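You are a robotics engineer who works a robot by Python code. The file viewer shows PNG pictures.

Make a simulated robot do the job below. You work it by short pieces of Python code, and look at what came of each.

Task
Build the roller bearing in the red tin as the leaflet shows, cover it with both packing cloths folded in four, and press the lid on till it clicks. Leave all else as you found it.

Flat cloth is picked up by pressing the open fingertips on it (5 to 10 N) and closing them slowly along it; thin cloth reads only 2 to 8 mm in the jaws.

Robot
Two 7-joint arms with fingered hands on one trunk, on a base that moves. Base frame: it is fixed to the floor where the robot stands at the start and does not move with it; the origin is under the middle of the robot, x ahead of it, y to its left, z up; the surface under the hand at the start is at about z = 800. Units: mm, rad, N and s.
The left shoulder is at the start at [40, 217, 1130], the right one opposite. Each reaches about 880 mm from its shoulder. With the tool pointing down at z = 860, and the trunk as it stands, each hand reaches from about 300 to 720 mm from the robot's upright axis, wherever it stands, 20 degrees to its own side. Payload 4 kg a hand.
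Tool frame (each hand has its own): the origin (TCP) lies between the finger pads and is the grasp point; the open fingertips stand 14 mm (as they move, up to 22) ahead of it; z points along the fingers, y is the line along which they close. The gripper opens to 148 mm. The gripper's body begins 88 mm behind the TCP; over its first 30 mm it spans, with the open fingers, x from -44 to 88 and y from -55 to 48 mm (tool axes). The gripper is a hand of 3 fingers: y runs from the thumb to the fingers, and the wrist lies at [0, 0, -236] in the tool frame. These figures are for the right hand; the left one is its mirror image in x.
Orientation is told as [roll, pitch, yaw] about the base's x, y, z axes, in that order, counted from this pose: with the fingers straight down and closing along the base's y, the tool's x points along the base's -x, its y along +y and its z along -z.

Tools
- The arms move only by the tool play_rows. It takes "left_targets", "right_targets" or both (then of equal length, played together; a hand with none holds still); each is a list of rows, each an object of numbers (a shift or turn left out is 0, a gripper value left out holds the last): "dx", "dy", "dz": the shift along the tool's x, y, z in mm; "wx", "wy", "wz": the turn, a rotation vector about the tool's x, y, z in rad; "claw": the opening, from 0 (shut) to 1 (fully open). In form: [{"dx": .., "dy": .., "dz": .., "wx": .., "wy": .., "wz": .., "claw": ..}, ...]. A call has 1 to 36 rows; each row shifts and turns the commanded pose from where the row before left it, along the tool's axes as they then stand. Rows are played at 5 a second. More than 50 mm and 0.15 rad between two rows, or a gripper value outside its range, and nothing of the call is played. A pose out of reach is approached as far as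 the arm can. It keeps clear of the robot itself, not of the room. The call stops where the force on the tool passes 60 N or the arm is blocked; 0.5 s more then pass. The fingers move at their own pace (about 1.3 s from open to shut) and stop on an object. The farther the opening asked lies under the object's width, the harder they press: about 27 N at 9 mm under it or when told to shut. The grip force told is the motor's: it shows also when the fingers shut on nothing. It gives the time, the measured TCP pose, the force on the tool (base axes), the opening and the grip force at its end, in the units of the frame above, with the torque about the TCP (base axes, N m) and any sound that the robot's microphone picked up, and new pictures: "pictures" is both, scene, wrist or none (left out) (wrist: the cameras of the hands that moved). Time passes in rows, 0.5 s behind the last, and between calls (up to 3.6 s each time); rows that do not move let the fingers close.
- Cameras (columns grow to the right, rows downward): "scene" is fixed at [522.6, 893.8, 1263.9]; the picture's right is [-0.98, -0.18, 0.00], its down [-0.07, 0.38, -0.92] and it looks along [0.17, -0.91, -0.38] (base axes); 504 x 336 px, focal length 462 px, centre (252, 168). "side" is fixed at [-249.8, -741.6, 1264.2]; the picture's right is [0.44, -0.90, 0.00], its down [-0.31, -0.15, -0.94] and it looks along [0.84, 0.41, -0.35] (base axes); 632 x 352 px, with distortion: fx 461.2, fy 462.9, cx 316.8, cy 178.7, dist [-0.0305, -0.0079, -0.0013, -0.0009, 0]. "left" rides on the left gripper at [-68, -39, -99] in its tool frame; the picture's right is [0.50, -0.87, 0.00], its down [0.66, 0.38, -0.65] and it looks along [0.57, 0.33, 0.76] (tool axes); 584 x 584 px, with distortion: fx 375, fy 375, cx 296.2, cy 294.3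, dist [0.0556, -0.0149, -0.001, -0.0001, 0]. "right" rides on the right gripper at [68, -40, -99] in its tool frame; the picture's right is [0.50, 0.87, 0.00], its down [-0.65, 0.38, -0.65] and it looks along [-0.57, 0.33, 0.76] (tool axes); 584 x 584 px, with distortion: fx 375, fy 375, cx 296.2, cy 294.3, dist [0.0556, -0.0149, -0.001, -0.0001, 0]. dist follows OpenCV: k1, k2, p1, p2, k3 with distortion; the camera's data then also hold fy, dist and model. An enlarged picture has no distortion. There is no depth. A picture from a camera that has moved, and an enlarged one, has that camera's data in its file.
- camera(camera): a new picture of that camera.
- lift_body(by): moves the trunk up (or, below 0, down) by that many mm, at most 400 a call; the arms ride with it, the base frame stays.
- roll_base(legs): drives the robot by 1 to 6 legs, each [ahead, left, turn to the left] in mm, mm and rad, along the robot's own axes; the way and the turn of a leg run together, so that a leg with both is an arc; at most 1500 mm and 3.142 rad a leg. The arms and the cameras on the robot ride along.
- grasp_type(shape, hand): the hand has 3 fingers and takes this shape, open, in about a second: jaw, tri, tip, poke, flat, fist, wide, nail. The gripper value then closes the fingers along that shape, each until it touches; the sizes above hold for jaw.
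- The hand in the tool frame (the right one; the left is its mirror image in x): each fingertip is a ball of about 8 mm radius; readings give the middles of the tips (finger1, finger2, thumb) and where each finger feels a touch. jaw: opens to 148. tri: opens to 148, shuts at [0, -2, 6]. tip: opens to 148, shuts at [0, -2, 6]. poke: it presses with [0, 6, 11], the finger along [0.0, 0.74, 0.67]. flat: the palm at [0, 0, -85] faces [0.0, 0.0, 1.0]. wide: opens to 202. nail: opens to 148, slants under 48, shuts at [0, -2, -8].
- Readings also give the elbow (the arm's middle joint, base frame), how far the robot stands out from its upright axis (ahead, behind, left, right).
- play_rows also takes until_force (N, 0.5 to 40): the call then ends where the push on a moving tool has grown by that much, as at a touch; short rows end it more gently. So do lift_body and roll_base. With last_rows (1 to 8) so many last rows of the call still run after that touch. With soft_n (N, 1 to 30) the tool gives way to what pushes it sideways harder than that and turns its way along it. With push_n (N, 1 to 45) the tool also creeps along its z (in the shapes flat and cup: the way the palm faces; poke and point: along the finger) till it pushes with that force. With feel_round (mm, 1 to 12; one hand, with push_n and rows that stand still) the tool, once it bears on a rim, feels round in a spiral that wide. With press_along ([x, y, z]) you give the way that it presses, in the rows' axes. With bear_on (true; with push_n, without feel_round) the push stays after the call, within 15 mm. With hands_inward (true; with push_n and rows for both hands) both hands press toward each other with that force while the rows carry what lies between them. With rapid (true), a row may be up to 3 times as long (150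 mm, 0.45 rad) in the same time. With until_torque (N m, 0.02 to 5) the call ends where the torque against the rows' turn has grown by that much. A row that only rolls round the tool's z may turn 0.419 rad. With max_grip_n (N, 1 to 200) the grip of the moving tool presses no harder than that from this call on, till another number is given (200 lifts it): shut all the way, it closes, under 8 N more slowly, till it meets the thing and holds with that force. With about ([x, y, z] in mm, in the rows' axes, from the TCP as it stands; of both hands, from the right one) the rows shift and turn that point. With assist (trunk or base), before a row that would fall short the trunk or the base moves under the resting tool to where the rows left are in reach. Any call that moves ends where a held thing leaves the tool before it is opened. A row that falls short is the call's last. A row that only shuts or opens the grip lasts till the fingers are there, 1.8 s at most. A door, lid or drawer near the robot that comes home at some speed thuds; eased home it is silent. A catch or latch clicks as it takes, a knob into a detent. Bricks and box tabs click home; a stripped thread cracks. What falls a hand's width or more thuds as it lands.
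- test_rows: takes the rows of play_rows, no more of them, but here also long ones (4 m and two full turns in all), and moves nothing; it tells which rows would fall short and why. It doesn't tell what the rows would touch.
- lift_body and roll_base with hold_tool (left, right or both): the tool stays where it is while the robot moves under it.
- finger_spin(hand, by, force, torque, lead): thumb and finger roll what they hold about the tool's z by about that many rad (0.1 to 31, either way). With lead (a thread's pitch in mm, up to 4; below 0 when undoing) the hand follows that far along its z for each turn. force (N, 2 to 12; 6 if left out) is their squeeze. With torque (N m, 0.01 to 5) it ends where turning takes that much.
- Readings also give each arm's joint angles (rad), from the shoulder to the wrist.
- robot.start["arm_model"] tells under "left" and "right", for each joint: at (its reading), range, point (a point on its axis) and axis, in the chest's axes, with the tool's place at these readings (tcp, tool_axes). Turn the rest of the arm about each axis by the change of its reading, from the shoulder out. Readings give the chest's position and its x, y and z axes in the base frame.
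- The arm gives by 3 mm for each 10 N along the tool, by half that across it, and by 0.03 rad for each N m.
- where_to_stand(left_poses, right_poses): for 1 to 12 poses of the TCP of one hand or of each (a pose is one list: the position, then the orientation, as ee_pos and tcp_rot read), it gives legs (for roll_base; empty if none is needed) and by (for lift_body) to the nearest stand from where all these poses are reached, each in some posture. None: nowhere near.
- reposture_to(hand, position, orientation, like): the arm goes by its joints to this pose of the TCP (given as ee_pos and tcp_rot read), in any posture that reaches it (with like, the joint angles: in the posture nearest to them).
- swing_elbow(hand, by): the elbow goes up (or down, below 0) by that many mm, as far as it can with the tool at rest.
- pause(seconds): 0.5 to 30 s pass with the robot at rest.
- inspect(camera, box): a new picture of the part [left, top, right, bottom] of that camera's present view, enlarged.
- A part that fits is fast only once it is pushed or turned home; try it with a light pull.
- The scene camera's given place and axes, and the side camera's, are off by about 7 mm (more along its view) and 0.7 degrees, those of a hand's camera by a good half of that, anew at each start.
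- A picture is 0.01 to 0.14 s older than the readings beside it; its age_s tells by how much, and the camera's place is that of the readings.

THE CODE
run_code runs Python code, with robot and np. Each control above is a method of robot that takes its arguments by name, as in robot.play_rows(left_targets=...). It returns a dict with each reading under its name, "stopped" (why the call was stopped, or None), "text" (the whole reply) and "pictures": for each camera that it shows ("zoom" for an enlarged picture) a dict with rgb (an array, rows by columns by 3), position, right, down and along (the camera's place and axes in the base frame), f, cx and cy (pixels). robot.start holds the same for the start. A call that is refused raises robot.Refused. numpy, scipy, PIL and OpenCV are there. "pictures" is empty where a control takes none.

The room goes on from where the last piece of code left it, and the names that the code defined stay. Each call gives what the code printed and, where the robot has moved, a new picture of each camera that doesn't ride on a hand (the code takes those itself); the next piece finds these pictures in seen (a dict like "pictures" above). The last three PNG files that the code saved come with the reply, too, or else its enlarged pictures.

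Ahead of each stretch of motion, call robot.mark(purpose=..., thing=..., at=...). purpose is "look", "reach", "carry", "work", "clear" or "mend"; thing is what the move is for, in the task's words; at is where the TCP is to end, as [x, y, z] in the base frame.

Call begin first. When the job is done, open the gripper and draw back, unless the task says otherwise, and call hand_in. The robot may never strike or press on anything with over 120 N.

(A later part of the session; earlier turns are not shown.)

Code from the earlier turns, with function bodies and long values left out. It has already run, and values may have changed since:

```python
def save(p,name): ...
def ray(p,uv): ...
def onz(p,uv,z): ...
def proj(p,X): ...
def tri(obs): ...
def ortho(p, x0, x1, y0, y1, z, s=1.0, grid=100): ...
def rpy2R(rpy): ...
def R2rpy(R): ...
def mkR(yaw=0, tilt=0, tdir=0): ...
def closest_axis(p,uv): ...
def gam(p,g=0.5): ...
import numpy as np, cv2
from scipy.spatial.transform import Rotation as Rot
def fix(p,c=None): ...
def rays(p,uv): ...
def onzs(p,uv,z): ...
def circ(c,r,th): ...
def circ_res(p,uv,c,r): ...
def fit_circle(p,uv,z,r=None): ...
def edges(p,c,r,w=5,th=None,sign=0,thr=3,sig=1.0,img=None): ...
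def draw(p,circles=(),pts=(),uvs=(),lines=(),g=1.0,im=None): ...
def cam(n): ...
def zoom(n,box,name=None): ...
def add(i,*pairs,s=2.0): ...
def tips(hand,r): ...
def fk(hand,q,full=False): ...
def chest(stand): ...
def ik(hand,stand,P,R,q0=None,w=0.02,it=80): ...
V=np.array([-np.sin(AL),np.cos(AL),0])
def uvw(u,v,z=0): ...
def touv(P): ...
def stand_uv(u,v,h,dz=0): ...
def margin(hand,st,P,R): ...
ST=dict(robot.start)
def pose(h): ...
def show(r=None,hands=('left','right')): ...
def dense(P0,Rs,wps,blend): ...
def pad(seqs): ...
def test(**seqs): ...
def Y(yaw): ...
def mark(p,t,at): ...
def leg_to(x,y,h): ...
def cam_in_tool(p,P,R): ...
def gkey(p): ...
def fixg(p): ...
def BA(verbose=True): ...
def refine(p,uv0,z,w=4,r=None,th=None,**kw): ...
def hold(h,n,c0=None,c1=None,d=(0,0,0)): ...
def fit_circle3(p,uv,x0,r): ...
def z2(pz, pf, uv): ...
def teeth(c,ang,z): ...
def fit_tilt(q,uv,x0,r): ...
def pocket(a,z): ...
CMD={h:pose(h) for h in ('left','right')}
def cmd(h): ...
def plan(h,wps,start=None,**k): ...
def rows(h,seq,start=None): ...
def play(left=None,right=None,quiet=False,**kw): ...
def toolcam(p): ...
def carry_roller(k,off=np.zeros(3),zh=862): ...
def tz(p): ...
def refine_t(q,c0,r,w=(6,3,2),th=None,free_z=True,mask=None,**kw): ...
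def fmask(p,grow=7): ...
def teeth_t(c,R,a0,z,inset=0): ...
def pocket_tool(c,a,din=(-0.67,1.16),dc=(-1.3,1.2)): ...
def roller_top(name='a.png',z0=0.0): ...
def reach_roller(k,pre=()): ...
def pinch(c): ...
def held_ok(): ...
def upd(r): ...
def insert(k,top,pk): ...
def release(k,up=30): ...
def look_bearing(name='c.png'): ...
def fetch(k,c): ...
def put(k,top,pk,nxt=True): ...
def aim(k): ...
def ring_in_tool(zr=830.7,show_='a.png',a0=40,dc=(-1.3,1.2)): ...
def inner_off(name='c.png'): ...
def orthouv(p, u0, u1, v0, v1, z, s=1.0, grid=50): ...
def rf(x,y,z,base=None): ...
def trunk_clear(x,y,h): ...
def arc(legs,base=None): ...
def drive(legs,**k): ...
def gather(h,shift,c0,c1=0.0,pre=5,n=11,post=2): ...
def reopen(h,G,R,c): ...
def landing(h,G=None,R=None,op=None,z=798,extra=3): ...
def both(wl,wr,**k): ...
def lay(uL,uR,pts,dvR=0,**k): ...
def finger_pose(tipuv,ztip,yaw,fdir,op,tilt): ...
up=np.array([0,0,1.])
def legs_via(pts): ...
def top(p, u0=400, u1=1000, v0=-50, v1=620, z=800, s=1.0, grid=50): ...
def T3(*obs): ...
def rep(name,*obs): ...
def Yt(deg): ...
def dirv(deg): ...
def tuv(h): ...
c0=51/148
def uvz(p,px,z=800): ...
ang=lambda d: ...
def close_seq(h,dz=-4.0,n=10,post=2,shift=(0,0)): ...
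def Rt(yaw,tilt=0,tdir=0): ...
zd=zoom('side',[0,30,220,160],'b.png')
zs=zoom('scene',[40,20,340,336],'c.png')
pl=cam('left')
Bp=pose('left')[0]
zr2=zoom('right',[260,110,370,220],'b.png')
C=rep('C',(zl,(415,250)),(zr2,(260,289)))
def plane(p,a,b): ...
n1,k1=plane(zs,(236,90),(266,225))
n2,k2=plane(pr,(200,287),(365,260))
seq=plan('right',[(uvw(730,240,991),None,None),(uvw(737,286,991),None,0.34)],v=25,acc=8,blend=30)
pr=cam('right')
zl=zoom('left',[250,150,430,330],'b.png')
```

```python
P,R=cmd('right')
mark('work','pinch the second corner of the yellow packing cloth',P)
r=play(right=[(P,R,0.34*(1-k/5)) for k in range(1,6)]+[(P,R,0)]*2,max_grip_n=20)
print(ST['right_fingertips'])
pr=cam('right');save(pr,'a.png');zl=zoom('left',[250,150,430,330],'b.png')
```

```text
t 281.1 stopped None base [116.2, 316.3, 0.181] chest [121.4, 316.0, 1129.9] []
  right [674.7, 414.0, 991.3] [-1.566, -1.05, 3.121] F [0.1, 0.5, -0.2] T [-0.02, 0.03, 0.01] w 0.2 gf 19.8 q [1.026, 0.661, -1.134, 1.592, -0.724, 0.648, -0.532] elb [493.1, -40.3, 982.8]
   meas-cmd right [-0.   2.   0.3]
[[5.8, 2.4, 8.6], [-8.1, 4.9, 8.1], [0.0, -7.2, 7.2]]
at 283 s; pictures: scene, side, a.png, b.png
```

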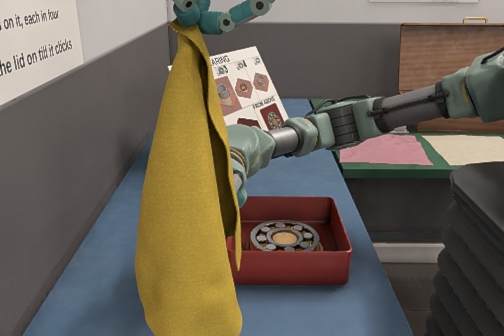

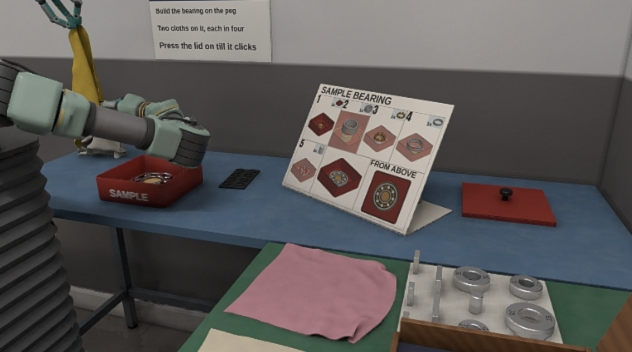

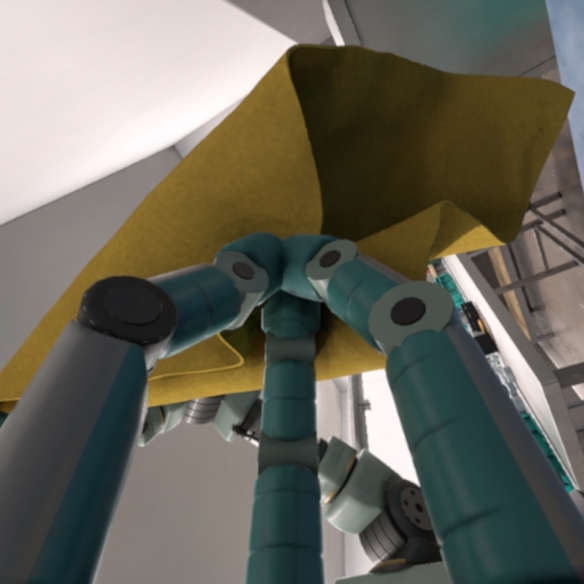

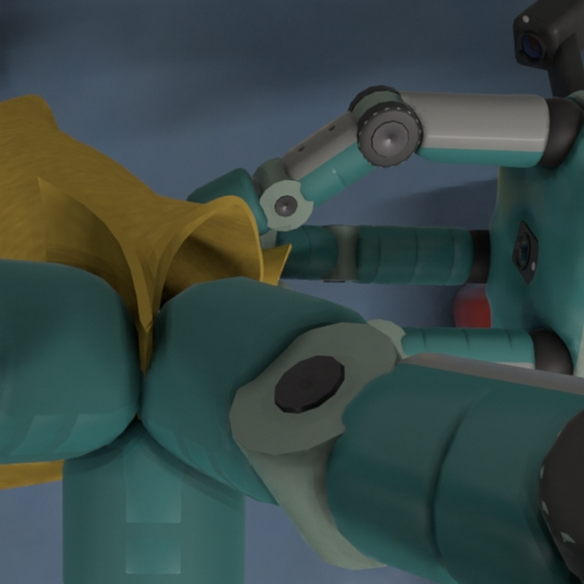

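```python
from scipy.spatial.transform import Slerp
def ease(n): 
    t=np.arange(1,n+1)/n; return 0.35*t+0.65*(3*t**2-2*t**3)
def slerp(Ra,Rb,t): return Slerp([0,1],Rot.from_matrix([Ra,Rb]))(t).as_matrix()
def level(PLe,RLe,RRe,dist,n=22,hi='left',sag=0):
    lo='right' if hi=='left' else 'left'
    PL,RL=cmd(hi);PR,RR=cmd(lo)
    d0=PR-PL;l0=np.linalg.norm(d0);d0/=l0;d1=-V if hi=='left' else V
    ax=np.cross(d0,d1);a=np.arcsin(np.linalg.norm(ax)) if d0@d1>0 else np.pi-np.arcsin(np.linalg.norm(ax));ax/=np.linalg.norm(ax)
    sl,sr=[],[]
    for t in ease(n):
        p=PL+(PLe-PL)*np.array([t,t,t**2.5]);d=Rot.from_rotvec(ax*a*t).apply(d0)
        l=l0+(dist-l0)*t-sag*np.sin(np.pi*t)
        sl.append((p,slerp(RL,RLe,t),None));sr.append((p+d*l,slerp(RR,RRe,t),None))
    return {hi:sl,lo:sr}
for h in CMD: CMD[h]=(pose(h)[0],CMD[h][1])
s=level(uvw(630,492,1135),Rt(12,15,0),Rt(120,15,0),238,sag=10)
for a,b in zip(s['left'],s['right']): print(np.r_[touv(a[0]),a[0][2]].round(),np.r_[touv(b[0]),b[0][2]].round())
test(**s)
```

```text
[ 713.  343. 1231.] [735. 285. 994.]
[ 711.  347. 1231.] [733. 280. 997.]
[ 708.  352. 1230.] [ 730.  275. 1001.]
[ 704.  358. 1230.] [ 726.  270. 1007.]
[ 701.  365. 1230.] [ 721.  264. 1013.]
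[ 696.  373. 1229.] [ 716.  258. 1021.]
[ 692.  381. 1227.] [ 711.  252. 1030.]
[ 687.  389. 1225.] [ 705.  247. 1039.]
[ 682.  398. 1222.] [ 699.  242. 1049.]
[ 677.  407. 1218.] [ 693.  238. 1059.]
[ 672.  416. 1214.] [ 686.  235. 1069.]
[ 667.  425. 1208.] [ 680.  234. 1078.]
[ 662.  434. 1202.] [ 673.  233. 1088.]
[ 657.  443. 1194.] [ 667.  233. 1097.]
[ 653.  451. 1187.] [ 660.  234. 1105.]
[ 648.  459. 1178.] [ 654.  236. 1112.]
[ 644.  467. 1170.] [ 649.  238. 1118.]
[ 640.  474. 1161.] [ 644.  242. 1123.]
[ 637.  480. 1153.] [ 639.  245. 1127.]
[ 634.  485. 1146.] [ 635.  248. 1131.]
[ 632.  489. 1140.] [ 632.  252. 1133.]
[ 630.  492. 1135.] [ 630.  254. 1135.]
22 rows: every row is in reach
left fingertips at the last pose, as now bent (base frame): [[541.0, 603.0, 1136.0], [528.0, 595.0, 1132.0], [538.0, 587.0, 1134.0]]
right fingertips at the last pose, as now bent (base frame): [[578.0, 357.0, 1128.0], [570.0, 362.0, 1126.0], [581.0, 365.0, 1129.0]]
at 283 s; pictures: scene, side
```

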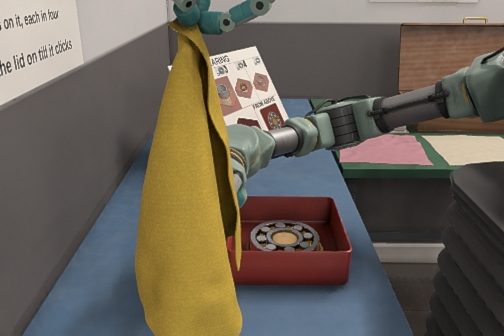

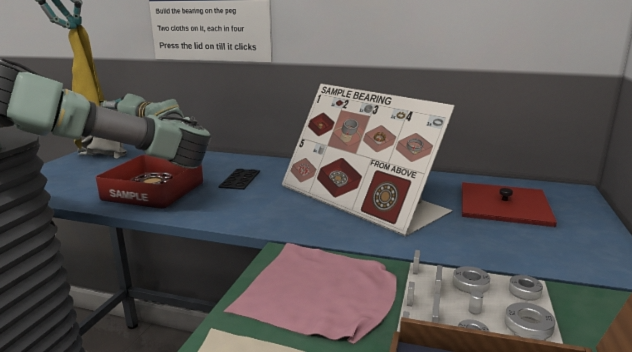

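```python
mark('work','spread the yellow packing cloth',s['right'][-1][0])
r=play(**s)
pr=cam('right');save(pr,'a.png');pl=cam('left');save(pl,'b.png');zd=zoom('side',[0,40,220,200],'c.png')
```

```text
t 288.6 stopped None base [116.2, 316.3, 0.181] chest [120.0, 316.0, 1129.8] []
  left [534.3, 596.5, 1137.1] [-0.052, -0.252, 0.391] F [-0.3, -0.4, -0.4] T [0.0, -0.03, 0.01] w 13.1 gf 18.0 q [2.262, 0.737, -1.719, 1.901, -1.868, 1.962, -0.866] elb [297.7, 794.0, 1310.9]
  right [575.7, 361.2, 1133.7] [-0.221, 0.13, 2.252] F [-0.9, -0.1, -1.3] T [0.0, 0.0, 0.01] w 0.2 gf 19.7 q [2.496, 0.253, -2.051, 1.756, -1.379, 1.468, 0.297] elb [430.8, 84.6, 1411.2]
   meas-cmd left [1.4 0.7 2.1]
   meas-cmd right [ 0.6 -0.3 -1.3]
at 291 s; pictures: scene, side, a.png, b.png, c.png
```

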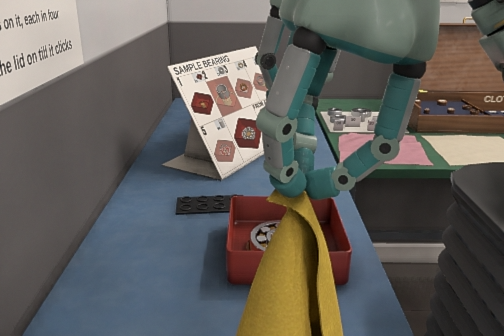

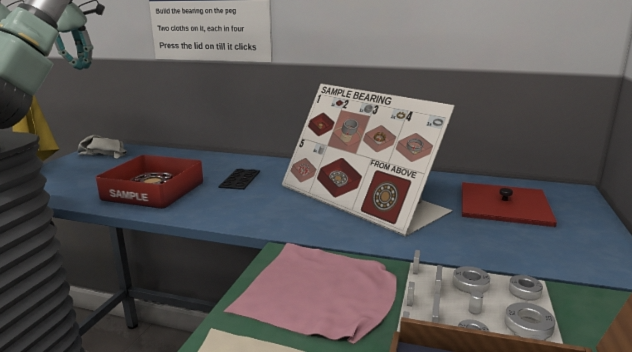

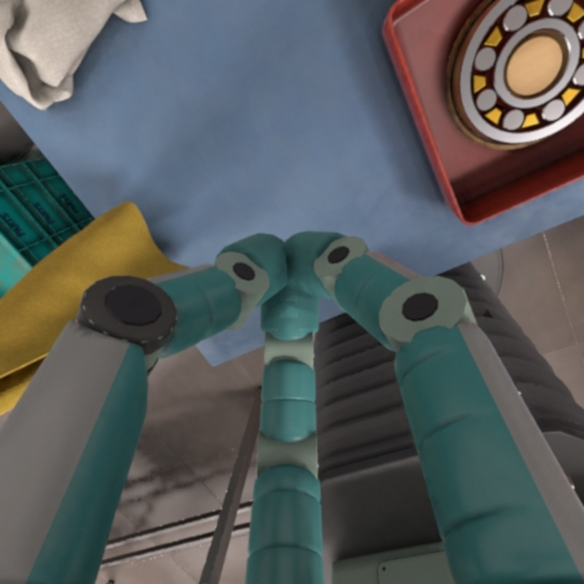

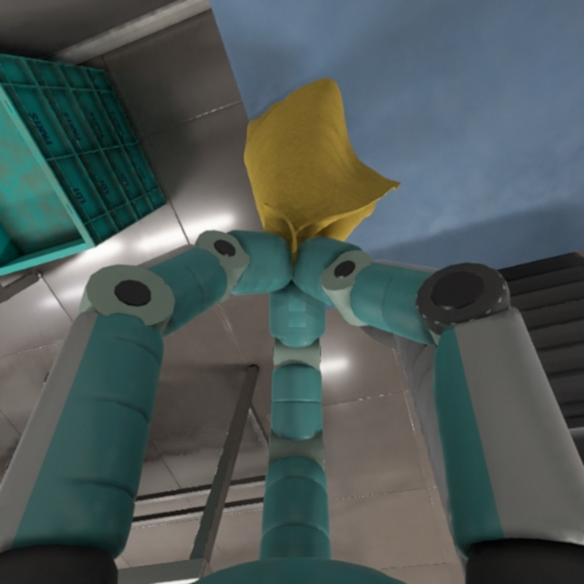

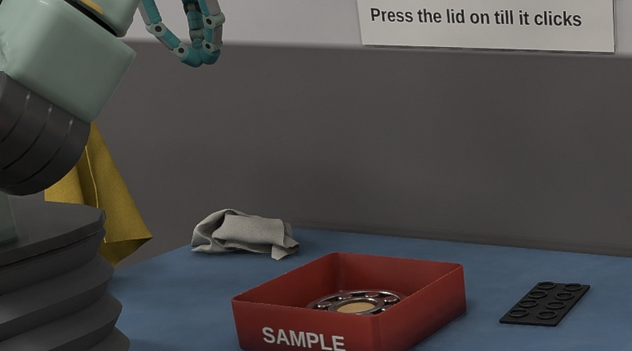

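```python
zl=zoom('left',[225,60,425,260],'a.png');zr=zoom('right',[0,180,240,420],'b.png');zd=zoom('side',[0,90,90,180],'c.png')
```

```text
at 295 s; pictures: a.png, b.png, c.png
```

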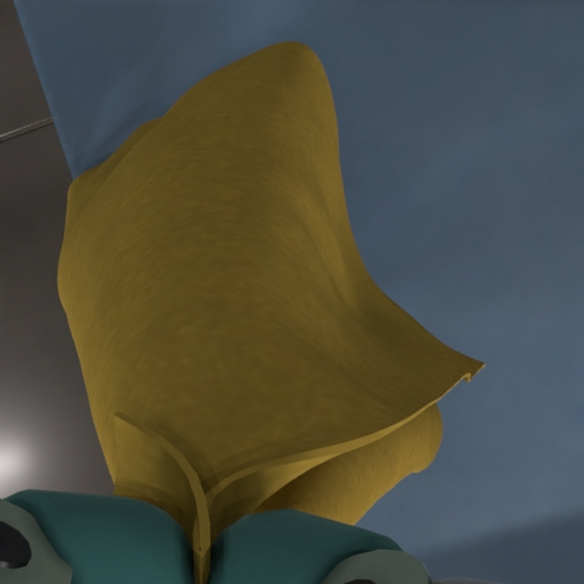

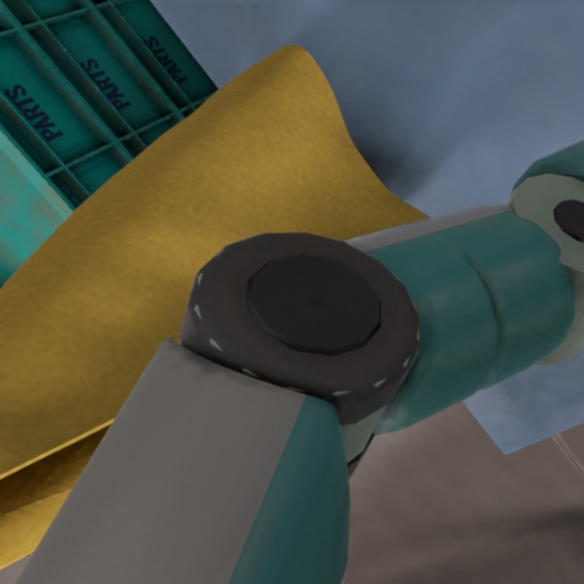

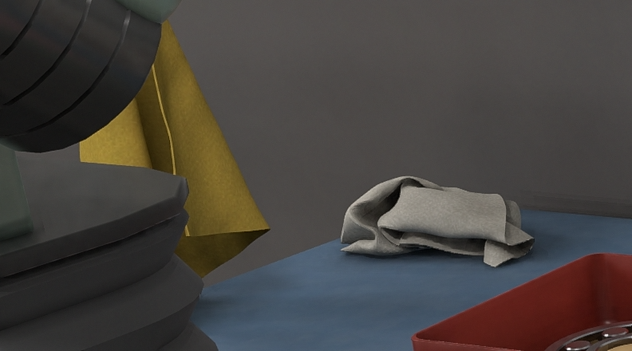

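```python
C=rep('C',(zl,(484,364)),(zd,(188,236)))
F=rep('foldL',(zl,(305,45)),(zd,(270,228)),(zr,(298,45)))
for h in CMD: CMD[h]=(pose(h)[0],CMD[h][1])
wl=[(uvw(700,480,1085),None,None),(uvw(815,450,925),Rt(0,20,0),None)]
wr=[(uvw(600,270,1030),Rt(48,5,0),0.25),(uvw(570,300,930),Rt(-25),c0)]
s=both(wl,wr);print(len(s['left']),min(np.linalg.norm(a[0]-b[0]) for a,b in zip(s['left'],s['right'])))
test(**s)
```

```text
C uv [598.4 429.9] z 885.5 res [[-1.1, 1.9], [1.1, -0.0]]
foldL uv [700.5 460.1] z 860.0 res [[2.3, 9.8], [1.4, 0.4], [-5.0, -3.2]]
23 231.6394411928535
23 rows: every row is in reach
left fingertips at the last pose, as now bent (base frame): [[730.0, 592.0, 924.0], [715.0, 587.0, 919.0], [723.0, 579.0, 921.0]]
right fingertips at the last pose, as now bent (base frame): [[503.0, 399.0, 924.0], [513.0, 398.0, 924.0], [505.0, 389.0, 924.0]]
at 298 s; pictures: scene, side
```

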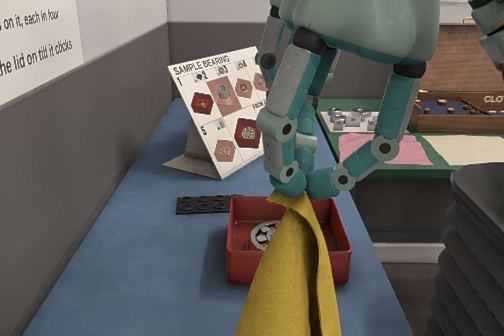

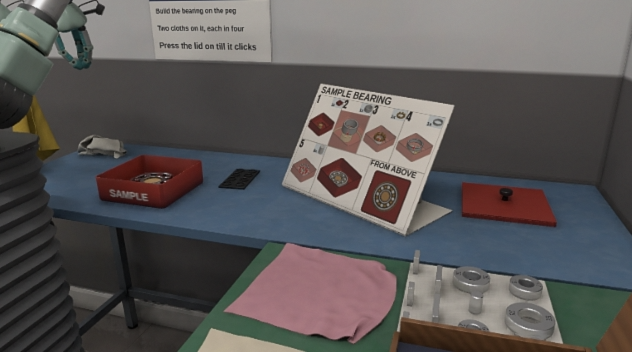

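```python
wl=[(uvw(625,440,1190),Rt(50,22,0),None),(uvw(620,330,1195),Rt(107,22,0),None)]
wr=[(uvw(660,150,1060),Rt(80,5,0),0.25),(uvw(700,110,970),Rt(39),c0)]
s=both(wl,wr);print(len(s['left']),min(np.linalg.norm((a[0]-b[0])[:2]) for a,b in zip(s['left'],s['right'])))
test(**s)
mark('mend','yellow packing cloth: turn its second corner to the right hand',s['left'][-1][0])
r=play(**s)
pr=cam('right');save(pr,'a.png');pl=cam('left');save(pl,'b.png');zd=zoom('side',[0,40,220,200],'c.png')
```

```text
16 234.09399821439249
16 rows: every row is in reach
left fingertips at the last pose, as now bent (base frame): [[545.0, 440.0, 1189.0], [554.0, 427.0, 1191.0], [559.0, 437.0, 1194.0]]
right fingertips at the last pose, as now bent (base frame): [[662.0, 230.0, 964.0], [668.0, 238.0, 964.0], [672.0, 227.0, 964.0]]
t 304.8 stopped None base [116.2, 316.3, 0.181] chest [120.2, 315.5, 1128.7] []
  left [550.9, 434.4, 1193.9] [-0.366, 0.111, 2.02] F [-0.2, -0.1, 0.1] T [-0.02, -0.03, -0.04] w 13.1 gf 18.3 q [2.194, 0.332, -1.421, 1.763, -2.058, 2.164, 1.004] elb [379.7, 676.2, 1341.5]
  right [668.5, 230.8, 971.3] [-0.001, 0.002, 0.853] F [-0.7, 0.0, 0.1] T [0.04, 0.01, 0.01] w 49.9 gf 0.0 q [2.135, 0.49, -2.236, 1.618, -1.48, 1.442, 1.354] elb [507.6, 13.7, 1293.8]
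   meas-cmd left [-0.9 -0.2 -1.1]
   meas-cmd right [-1.  -1.4  1.3]
at 306 s; pictures: scene, side, a.png, b.png, c.png
```

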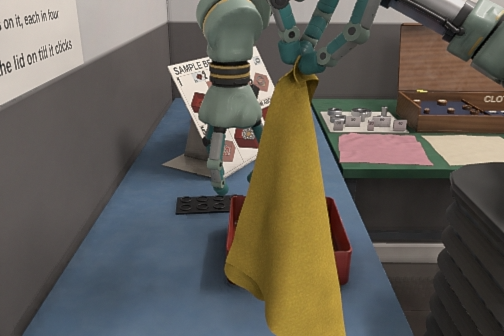

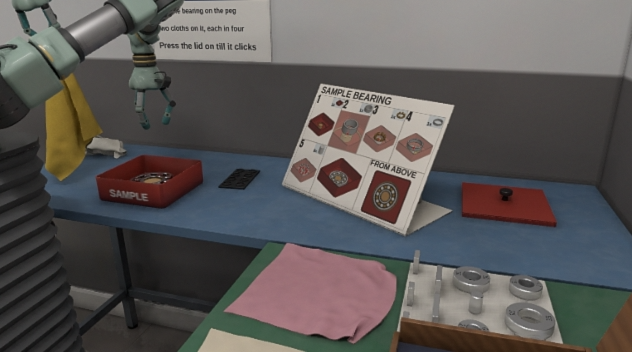

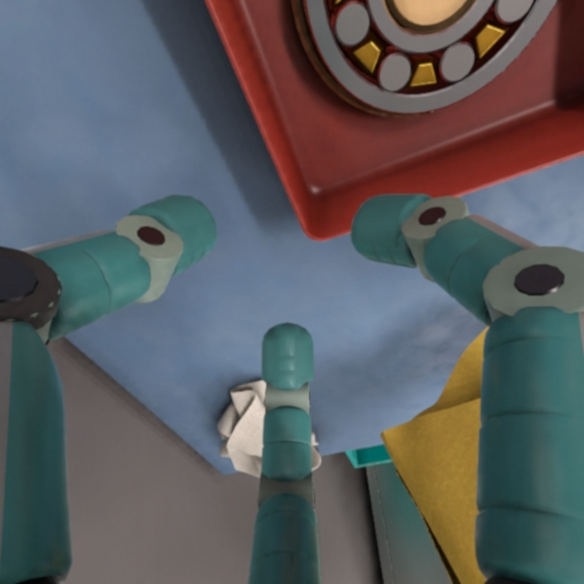

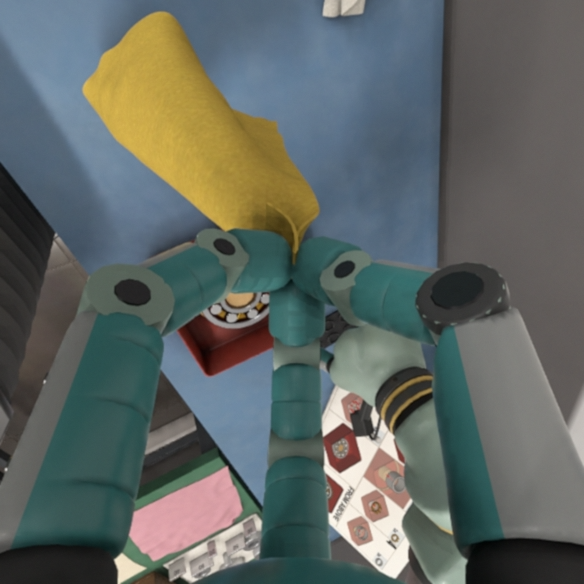

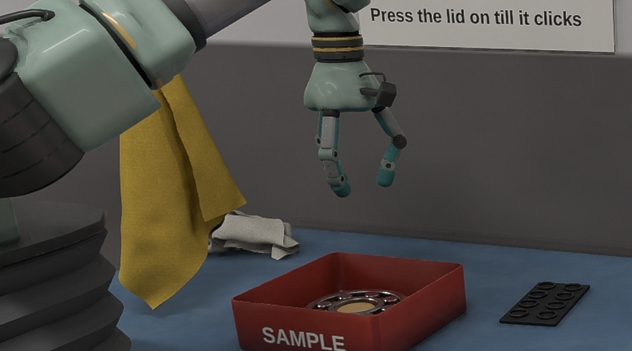

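```python
ps=cam('scene');pl=cam('left');pr=cam('right');zd=zoom('side',[0,40,220,200],'c.png');save(pl,'a.png');save(ps,'b.png')
Bp=pose('left')[0];bu=np.array(touv(Bp))
for n,X in dict(FR=rep('foldR',(zd,(246,202)),(pr,(382,433))),C=rep('C',(ps,(226,268)),(pl,(278,122))),FL=rep('foldL',(ps,(265,301)),(pl,(165,13))),A=rep('A',(zd,(205,222)),(pr,(470,402)))).items(): print(n,(np.array(touv(X))-bu).round(),np.linalg.norm(X-Bp).round())
print(uvz(pl,(83,90),850)-bu)
```

```text
foldR uv [700.7 289.1] z 925.3 res [[-0.3, -0.3], [-0.3, -0.7]]
C uv [698.9 305.7] z 932.1 res [[-2.9, -1.0], [-4.1, 0.5]]
foldL uv [643.6 400.8] z 954.8 res [[5.7, 0.9], [8.7, -1.3]]
A uv [636.8 300.2] z 911.4 res [[1.0, 1.2], [1.5, 2.6]]
FR [ 82. -41.] 284.0
C [ 80. -24.] 275.0
FL [24. 71.] 251.0
A [ 18. -30.] 285.0
[-66.049  35.293]
at 306 s; pictures: c.png, a.png, b.png
```

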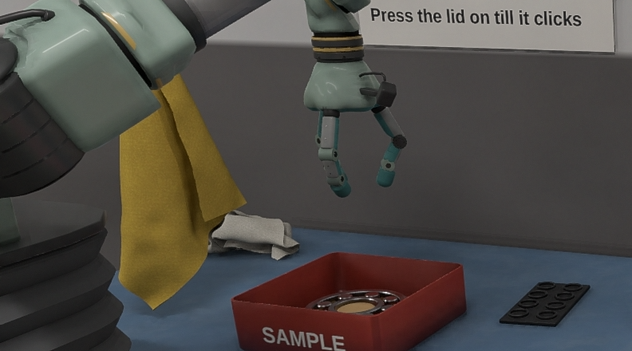

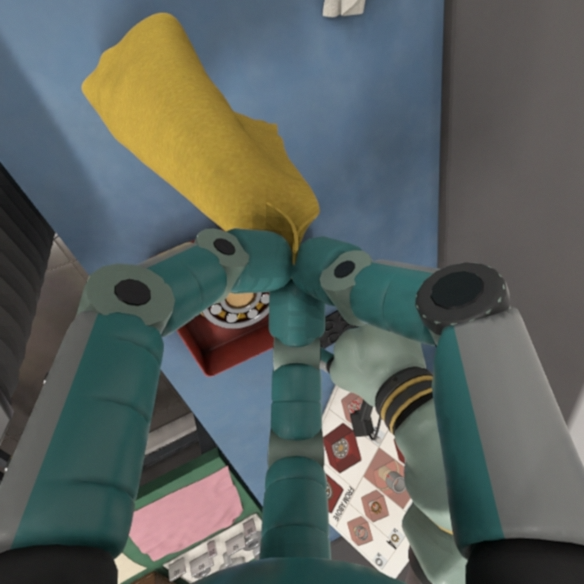

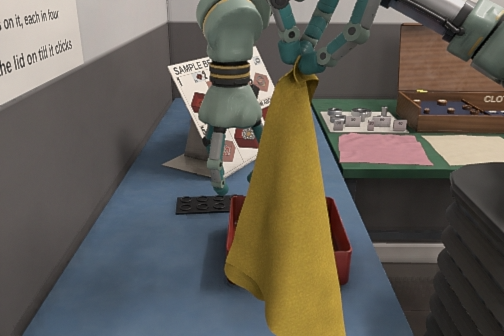

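```python
seq=plan('left',[(uvw(615,320,1195),Rt(107,28,75),None)])
test(left=seq)
r=play(left=seq)
robot.pause(seconds=1.0)
ps=cam('scene');pl=cam('left');pr=cam('right');zd=zoom('side',[0,40,220,200],'c.png');save(pl,'a.png');save(pr,'b.png')
```

```text
7 rows: every row is in reach
left fingertips at the last pose, as now bent (base frame): [[540.0, 430.0, 1194.0], [549.0, 419.0, 1189.0], [555.0, 428.0, 1193.0]]
t 307.9 stopped None base [116.2, 316.3, 0.181] chest [119.5, 314.6, 1130.1] []
  left [547.0, 422.8, 1193.3] [-0.278, -0.413, 2.099] F [-0.3, -0.1, -1.0] T [-0.02, 0.0, -0.03] w 13.1 gf 18.4 q [2.405, -0.035, -1.878, 1.326, -1.958, 2.475, 0.482] elb [370.5, 540.9, 1392.8]
   meas-cmd left [-1.6 -1.  -1.7]
at 309 s; pictures: scene, side, c.png, a.png, b.png
```

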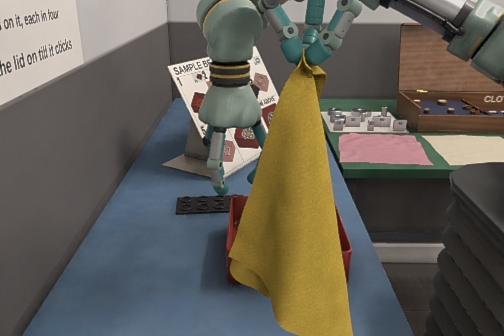

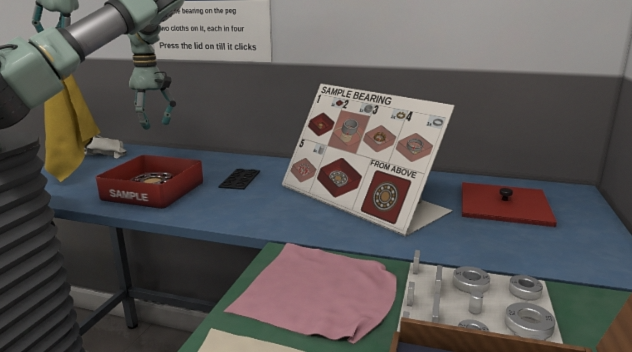

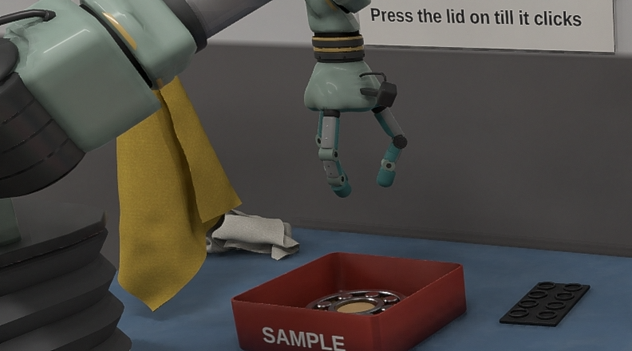

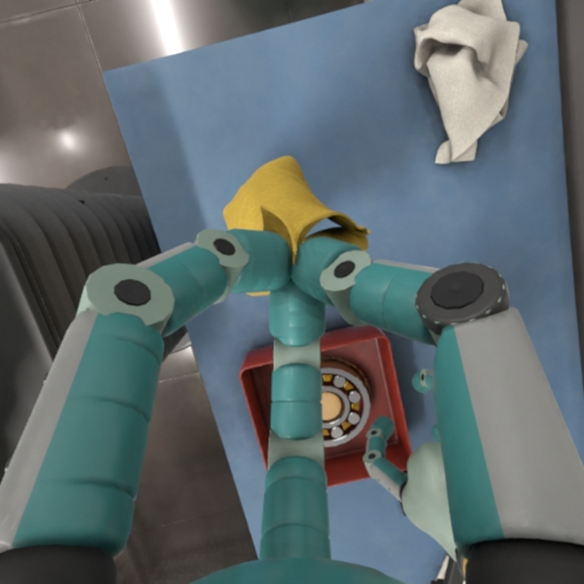

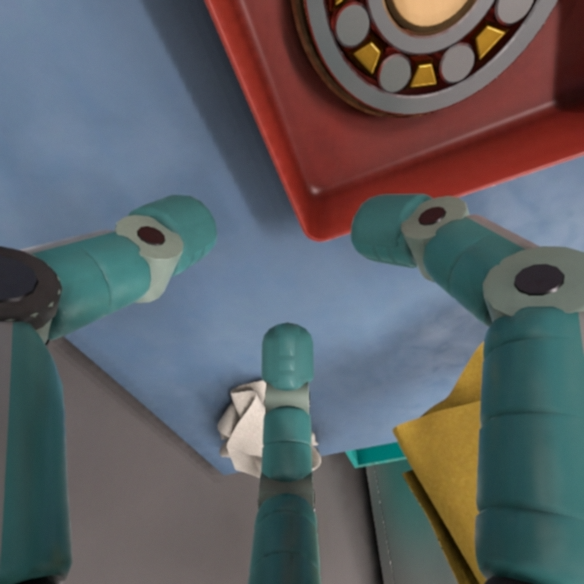

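```python
wl=[(uvw(625,350,1165),Rt(107,28,75),None),(uvw(655,430,1040),Rt(90,22,70),None),(uvw(688,520,920),Rt(45,10,45),None)]
wr=[(uvw(705,130,965),None,None),(uvw(700,230,930),Rt(39),c0)]
s=both(wl,wr,v=28,acc=7);print(len(s['left']),min(np.linalg.norm((a[0]-b[0])[:2]) for a,b in zip(s['left'],s['right'])))
test(**s)
mark('mend','yellow packing cloth: lay its second corner on the table',s['left'][-1][0])
r=play(**s)
pl=cam('left');pr=cam('right');zd=zoom('side',[0,90,160,220],'c.png');save(pl,'a.png');save(pr,'b.png')
```

```text
17 228.1526023799256
17 rows: every row is in reach
left fingertips at the last pose, as now bent (base frame): [[586.0, 643.0, 918.0], [579.0, 629.0, 916.0], [591.0, 629.0, 916.0]]
right fingertips at the last pose, as now bent (base frame): [[616.0, 339.0, 925.0], [653.0, 382.0, 925.0], [672.0, 328.0, 925.0]]
t 313.9 stopped None base [116.2, 316.3, 0.181] chest [120.0, 316.3, 1130.7] []
  left [583.3, 631.1, 919.1] [-0.003, -0.17, 0.96] F [0.0, 0.6, 0.0] T [-0.03, 0.0, 0.02] w 13.1 gf 18.1 q [1.859, 0.686, -1.916, 1.834, -2.08, 1.695, -0.187] elb [364.0, 793.4, 1207.9]
  right [645.8, 349.6, 931.7] [-0.001, 0.004, 0.853] F [-1.1, 0.3, 0.2] T [0.0, 0.03, 0.0] w 49.9 gf 0.0 q [2.004, 0.241, -2.15, 1.534, -1.484, 1.37, 1.58] elb [533.1, 108.6, 1268.4]
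   meas-cmd left [-1.8 -2.5 -0.9]
   meas-cmd right [-2.4 -0.7  1.7]
at 314 s; pictures: scene, side, c.png, a.png, b.png
```

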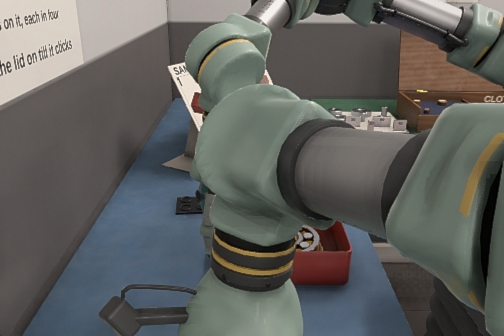

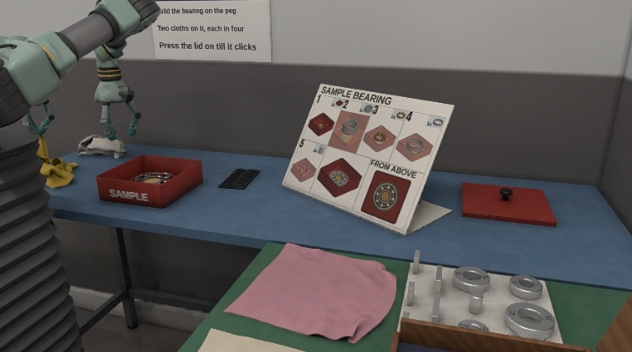

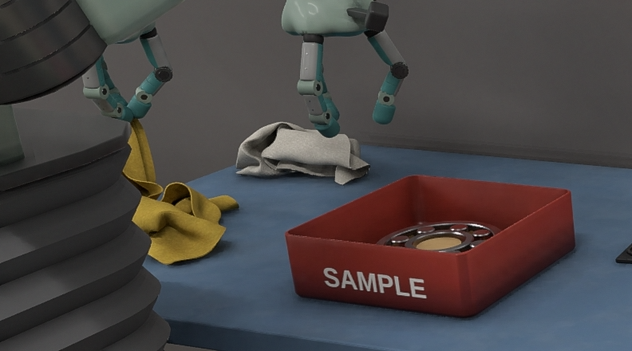

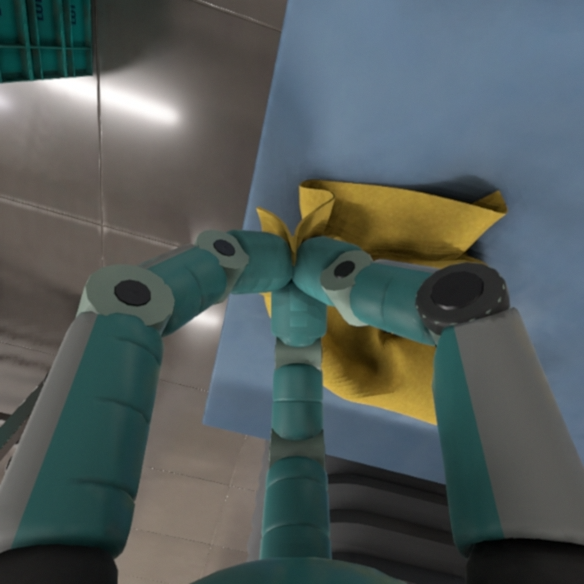

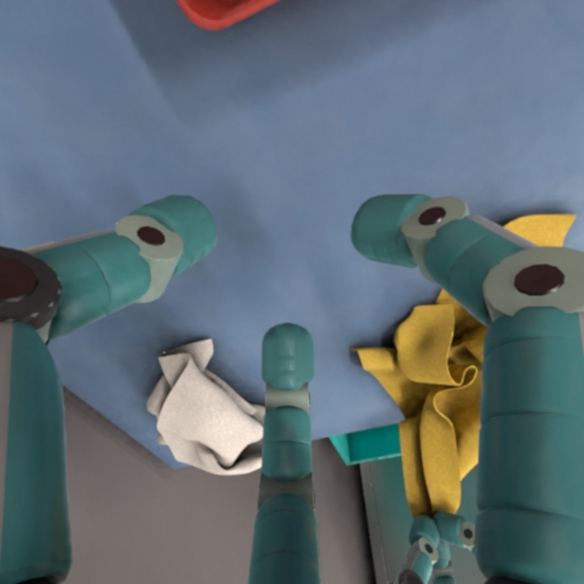

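```python
zr=zoom('right',[335,290,505,460],'a.png');zl=zoom('left',[370,140,540,310],'b.png');zd=zoom('side',[25,150,95,195],'c.png')
```

```text
at 314 s; pictures: a.png, b.png, c.png
```

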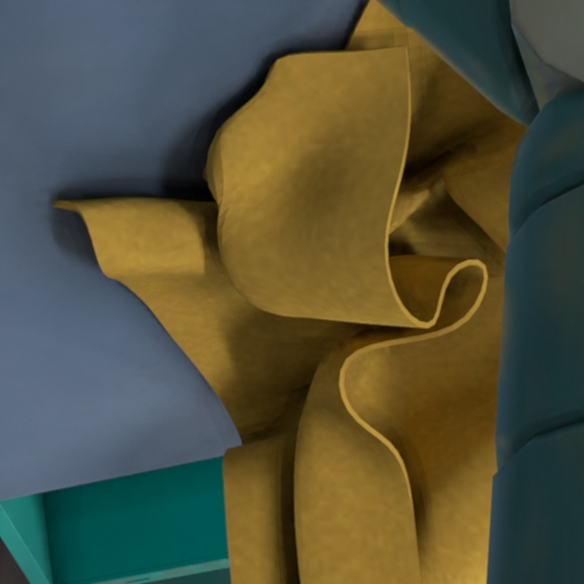

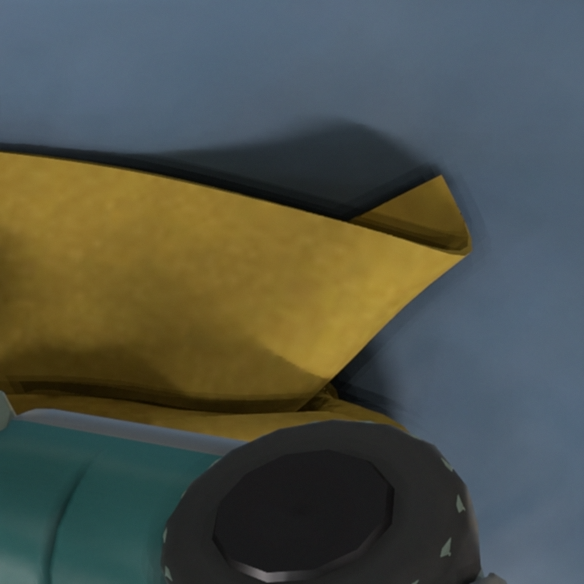

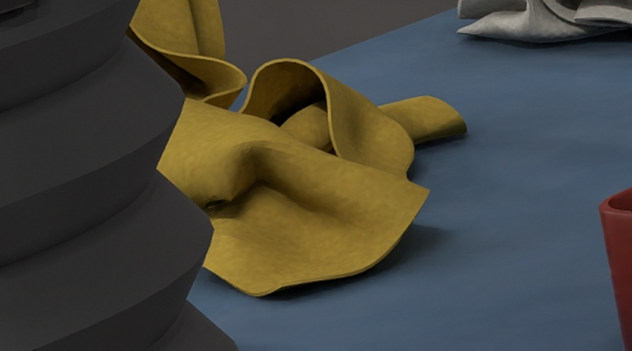

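```python
Ct=rep('Ctip',(zr,(53,205)),(zl,(442,176)))
rep('curl',(zr,(78,208)),(zl,(469,250)))
rep('curl b',(zr,(105,272)),(zl,(469,250)))
rep('curl c',(zr,(78,208)),(zl,(469,250)),(zd,(465,130)))
rep('A',(zr,(409,46)),(zd,(430,190)))
rep('arch',(zr,(430,325)),(zd,(285,60)))
print(uvz(zl,(0,153)),uvz(zl,(350,220),805),uvz(zl,(330,382),805),uvz(zr,(215,203),805),uvz(zr,(240,440),800))
save(np.hstack([top(pl,540,780,280,560,805,0.5,20),top(pr,540,780,280,560,805,0.5,20)]),'a.png')
```

```text
Ctip uv [713.6 412.5] z 799.7 res [[2.4, -0.1], [2.7, -3.2]]
curl uv [705.7 406.1] z 808.5 res [[4.5, -0.1], [4.8, -5.8]]
curl b uv [706.  414.3] z 822.7 res [[-7.1, 0.2], [-7.7, 9.5]]
curl c uv [705.4 406. ] z 806.1 res [[4.7, -8.0], [-1.2, -8.3], [-0.4, -5.1]]
A uv [628.8 360.3] z 815.4 res [[-28.0, -36.3], [-22.2, -15.6]]
arch uv [637.5 417.4] z 853.8 res [[-2.6, -4.3], [-2.0, -2.1]]
[695.621 485.119] [702.923 425.698] [674.753 414.242] [674.512 420.883] [690.229 541.765]
at 314 s; pictures: a.png
```

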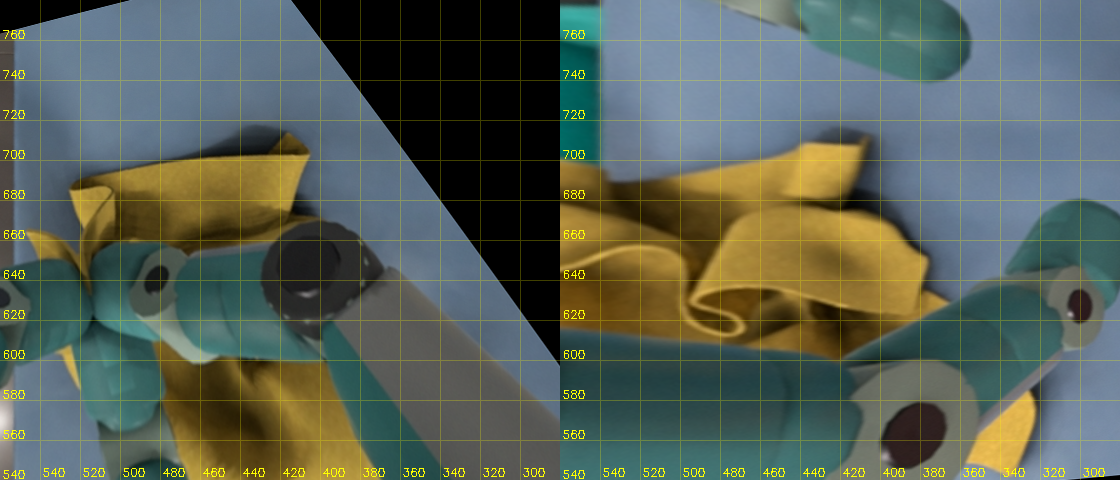

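```python
for h in CMD: CMD[h]=(pose(h)[0],CMD[h][1])
tipC=np.array([689,460.]);gC=tipC-53*dirv(120)
wl=[(uvw(615,580,890),Rt(45,5,45),None)]
wr=[(uvw(gC[0],gC[1]-50,905),Rt(75),0.55),(uvw(*gC,858),Rt(90),90/148)]
s=both(wl,wr);print(len(s['left']),min(np.linalg.norm((a[0]-b[0])[:2]) for a,b in zip(s['left'],s['right'])))
test(**s)
mark('reach','second corner of the yellow packing cloth',uvw(*gC,814))
r=play(**s)
pr=cam('right');g=fixg(pr)
save(draw(g,pts=landing('right',z=801,extra=0)),'a.png');pl=cam('left');save(pl,'b.png')
```

```text
10 193.96608759300707
10 rows: every row is in reach
left fingertips at the last pose, as now bent (base frame): [[505.0, 692.0, 888.0], [499.0, 677.0, 888.0], [510.0, 677.0, 887.0]]
right fingertips at the last pose, as now bent (base frame): [[621.0, 503.0, 851.0], [610.0, 559.0, 851.0], [665.0, 539.0, 851.0]]
t 316.4 stopped None base [116.2, 316.3, 0.181] chest [119.6, 317.7, 1129.7] []
  left [503.2, 682.9, 890.8] [0.001, -0.09, 0.961] F [-0.7, -0.6, 0.1] T [0.0, 0.0, 0.0] w 13.1 gf 18.5 q [1.845, 0.948, -1.95, 2.049, -2.093, 1.663, -0.213] elb [288.3, 850.6, 1183.5]
  right [633.5, 533.7, 856.8] [0.004, 0.007, 1.75] F [-0.7, 0.0, -0.7] T [-0.01, -0.01, 0.04] w 89.0 gf 0.1 q [1.737, -0.269, -2.114, 0.89, -1.485, 1.475, 0.606] elb [508.9, 292.1, 1172.4]
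   meas-cmd left [0.6 3.2 0.8]
   meas-cmd right [ 2.6 -0.5 -1.2]
at 316 s; pictures: scene, side, a.png, b.png
```

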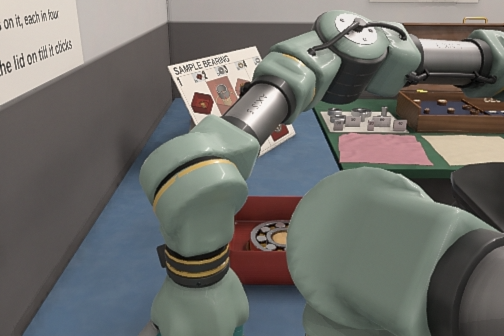

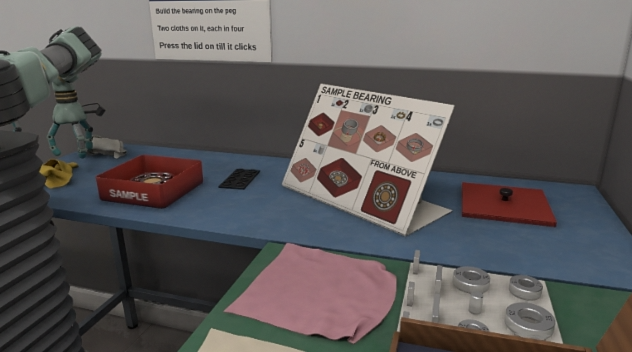

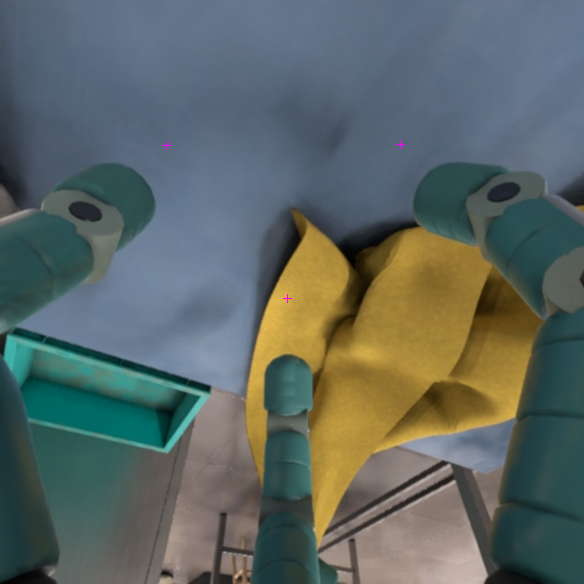

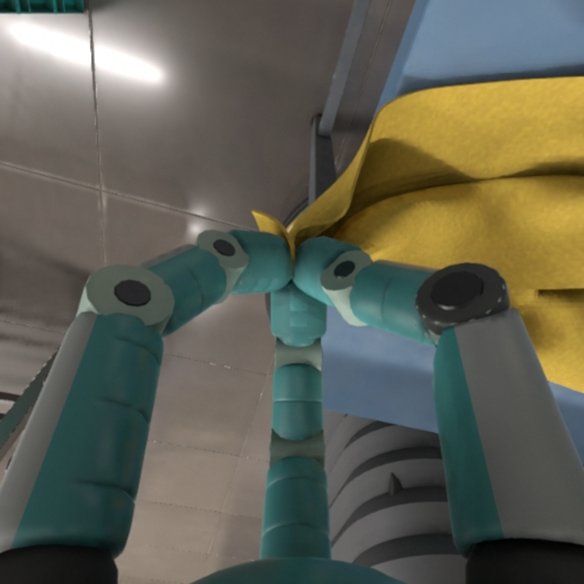

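```python
CMD['right']=(pose('right')[0],CMD['right'][1])
g2=np.array(touv(pose('right')[0]))+np.array([-4,-3])
mark('work','yellow packing cloth: draw the second corner out',uvw(g2[0]+47,g2[1]+42,814))
seq=plan('right',[(uvw(*g2,824),None,None)],v=20,acc=8)
r=play(right=seq,quiet=True)
P,R=cmd('right')
r=play(right=[(P-up*3*k,R,None) for k in range(1,6)],until_force=3,quiet=True)
P,R=cmd('right');print(tuv('right'))
seq=[(P,R,None)]*2+plan('right',[(P+uvw(47,42,0),None,70/148)],v=8,acc=4)
r=play(right=seq,push_n=6)
print(tuv('right'))
pr=cam('right');save(pr,'a.png');pl=cam('left');save(pl,'b.png')
save(top(pr,600,840,340,580,803,0.4,20),'c.png')
```

```text
[712.  410.9 815.5]
t 321.4 stopped None base [116.2, 316.3, 0.181] chest [119.8, 317.6, 1129.7] []
  right [649.9, 556.6, 814.6] [0.007, -0.002, 1.747] F [-0.8, -1.0, 6.4] T [0.23, 0.19, 0.05] w 77.4 gf 0.0 q [1.559, -0.417, -2.135, 0.478, -1.524, 1.562, 0.377] elb [480.8, 335.0, 1109.4]
   meas-cmd right [0. 0. 0.]
[738.2 432.7 814.6]
at 321 s; pictures: scene, side, a.png, b.png, c.png
```

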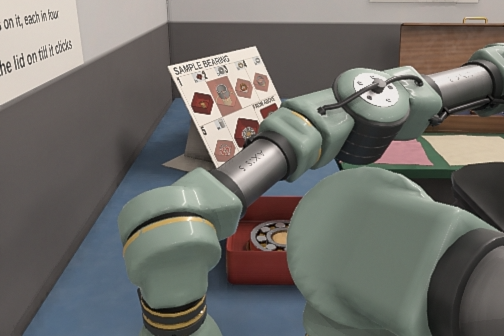

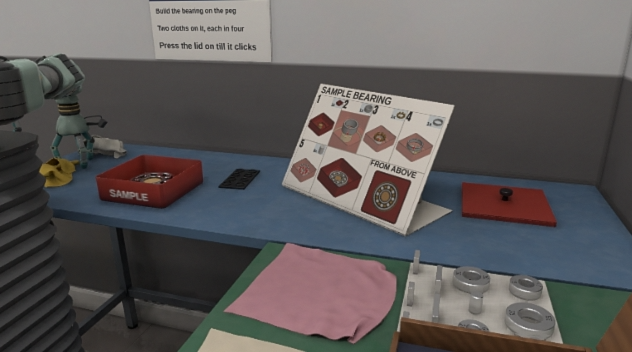

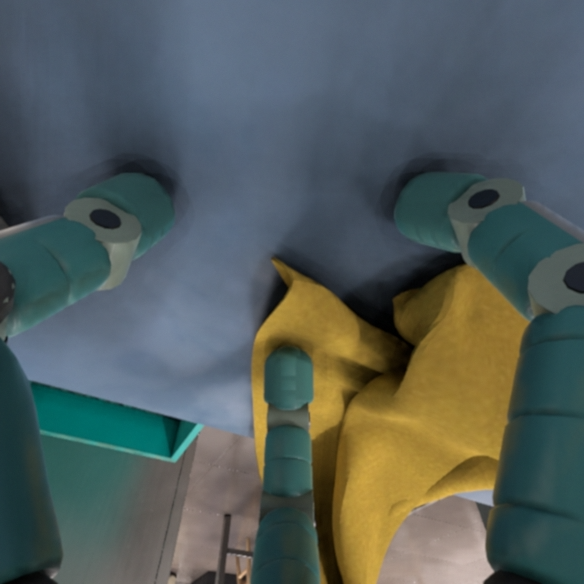

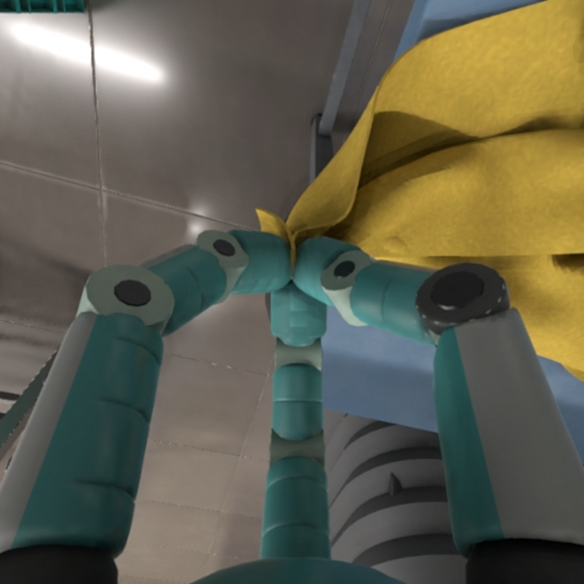

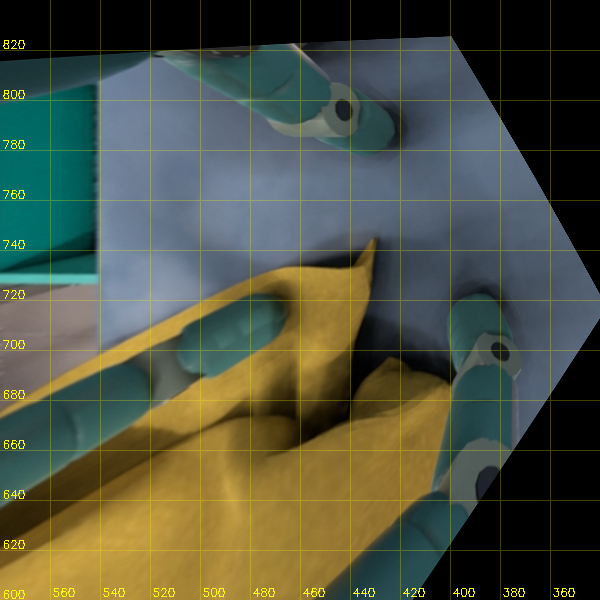

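```python
gC=np.array([712,457.]);P,R=cmd('right')
mark('reach','second corner of the yellow packing cloth',uvw(*gC,815))
seq=plan('right',[(P+up*30,None,None),(uvw(*gC,846),Rt(52),46/148),(uvw(*gC,826),None,None)],v=16,acc=8,blend=15)
test(right=seq)
r=play(right=seq)
pr=cam('right');g=fixg(pr)
save(draw(g,pts=landing('right',z=801,extra=0)),'a.png')
```

```text
10 rows: every row is in reach
right fingertips at the last pose, as now bent (base frame): [[578.0, 550.0, 817.0], [616.0, 622.0, 817.0], [660.0, 553.0, 818.0]]
t 324.6 stopped None base [116.2, 316.3, 0.181] chest [119.8, 319.2, 1130.7] []
  right [618.2, 574.0, 823.2] [-0.005, 0.007, 1.091] F [0.2, -0.6, -0.9] T [-0.02, 0.01, -0.01] w 44.4 gf 0.1 q [1.548, -0.387, -1.911, 0.649, -1.81, 1.627, 1.189] elb [488.0, 328.2, 1116.2]
   meas-cmd right [-1.6 -1.8 -2.8]
at 325 s; pictures: scene, side, a.png
```

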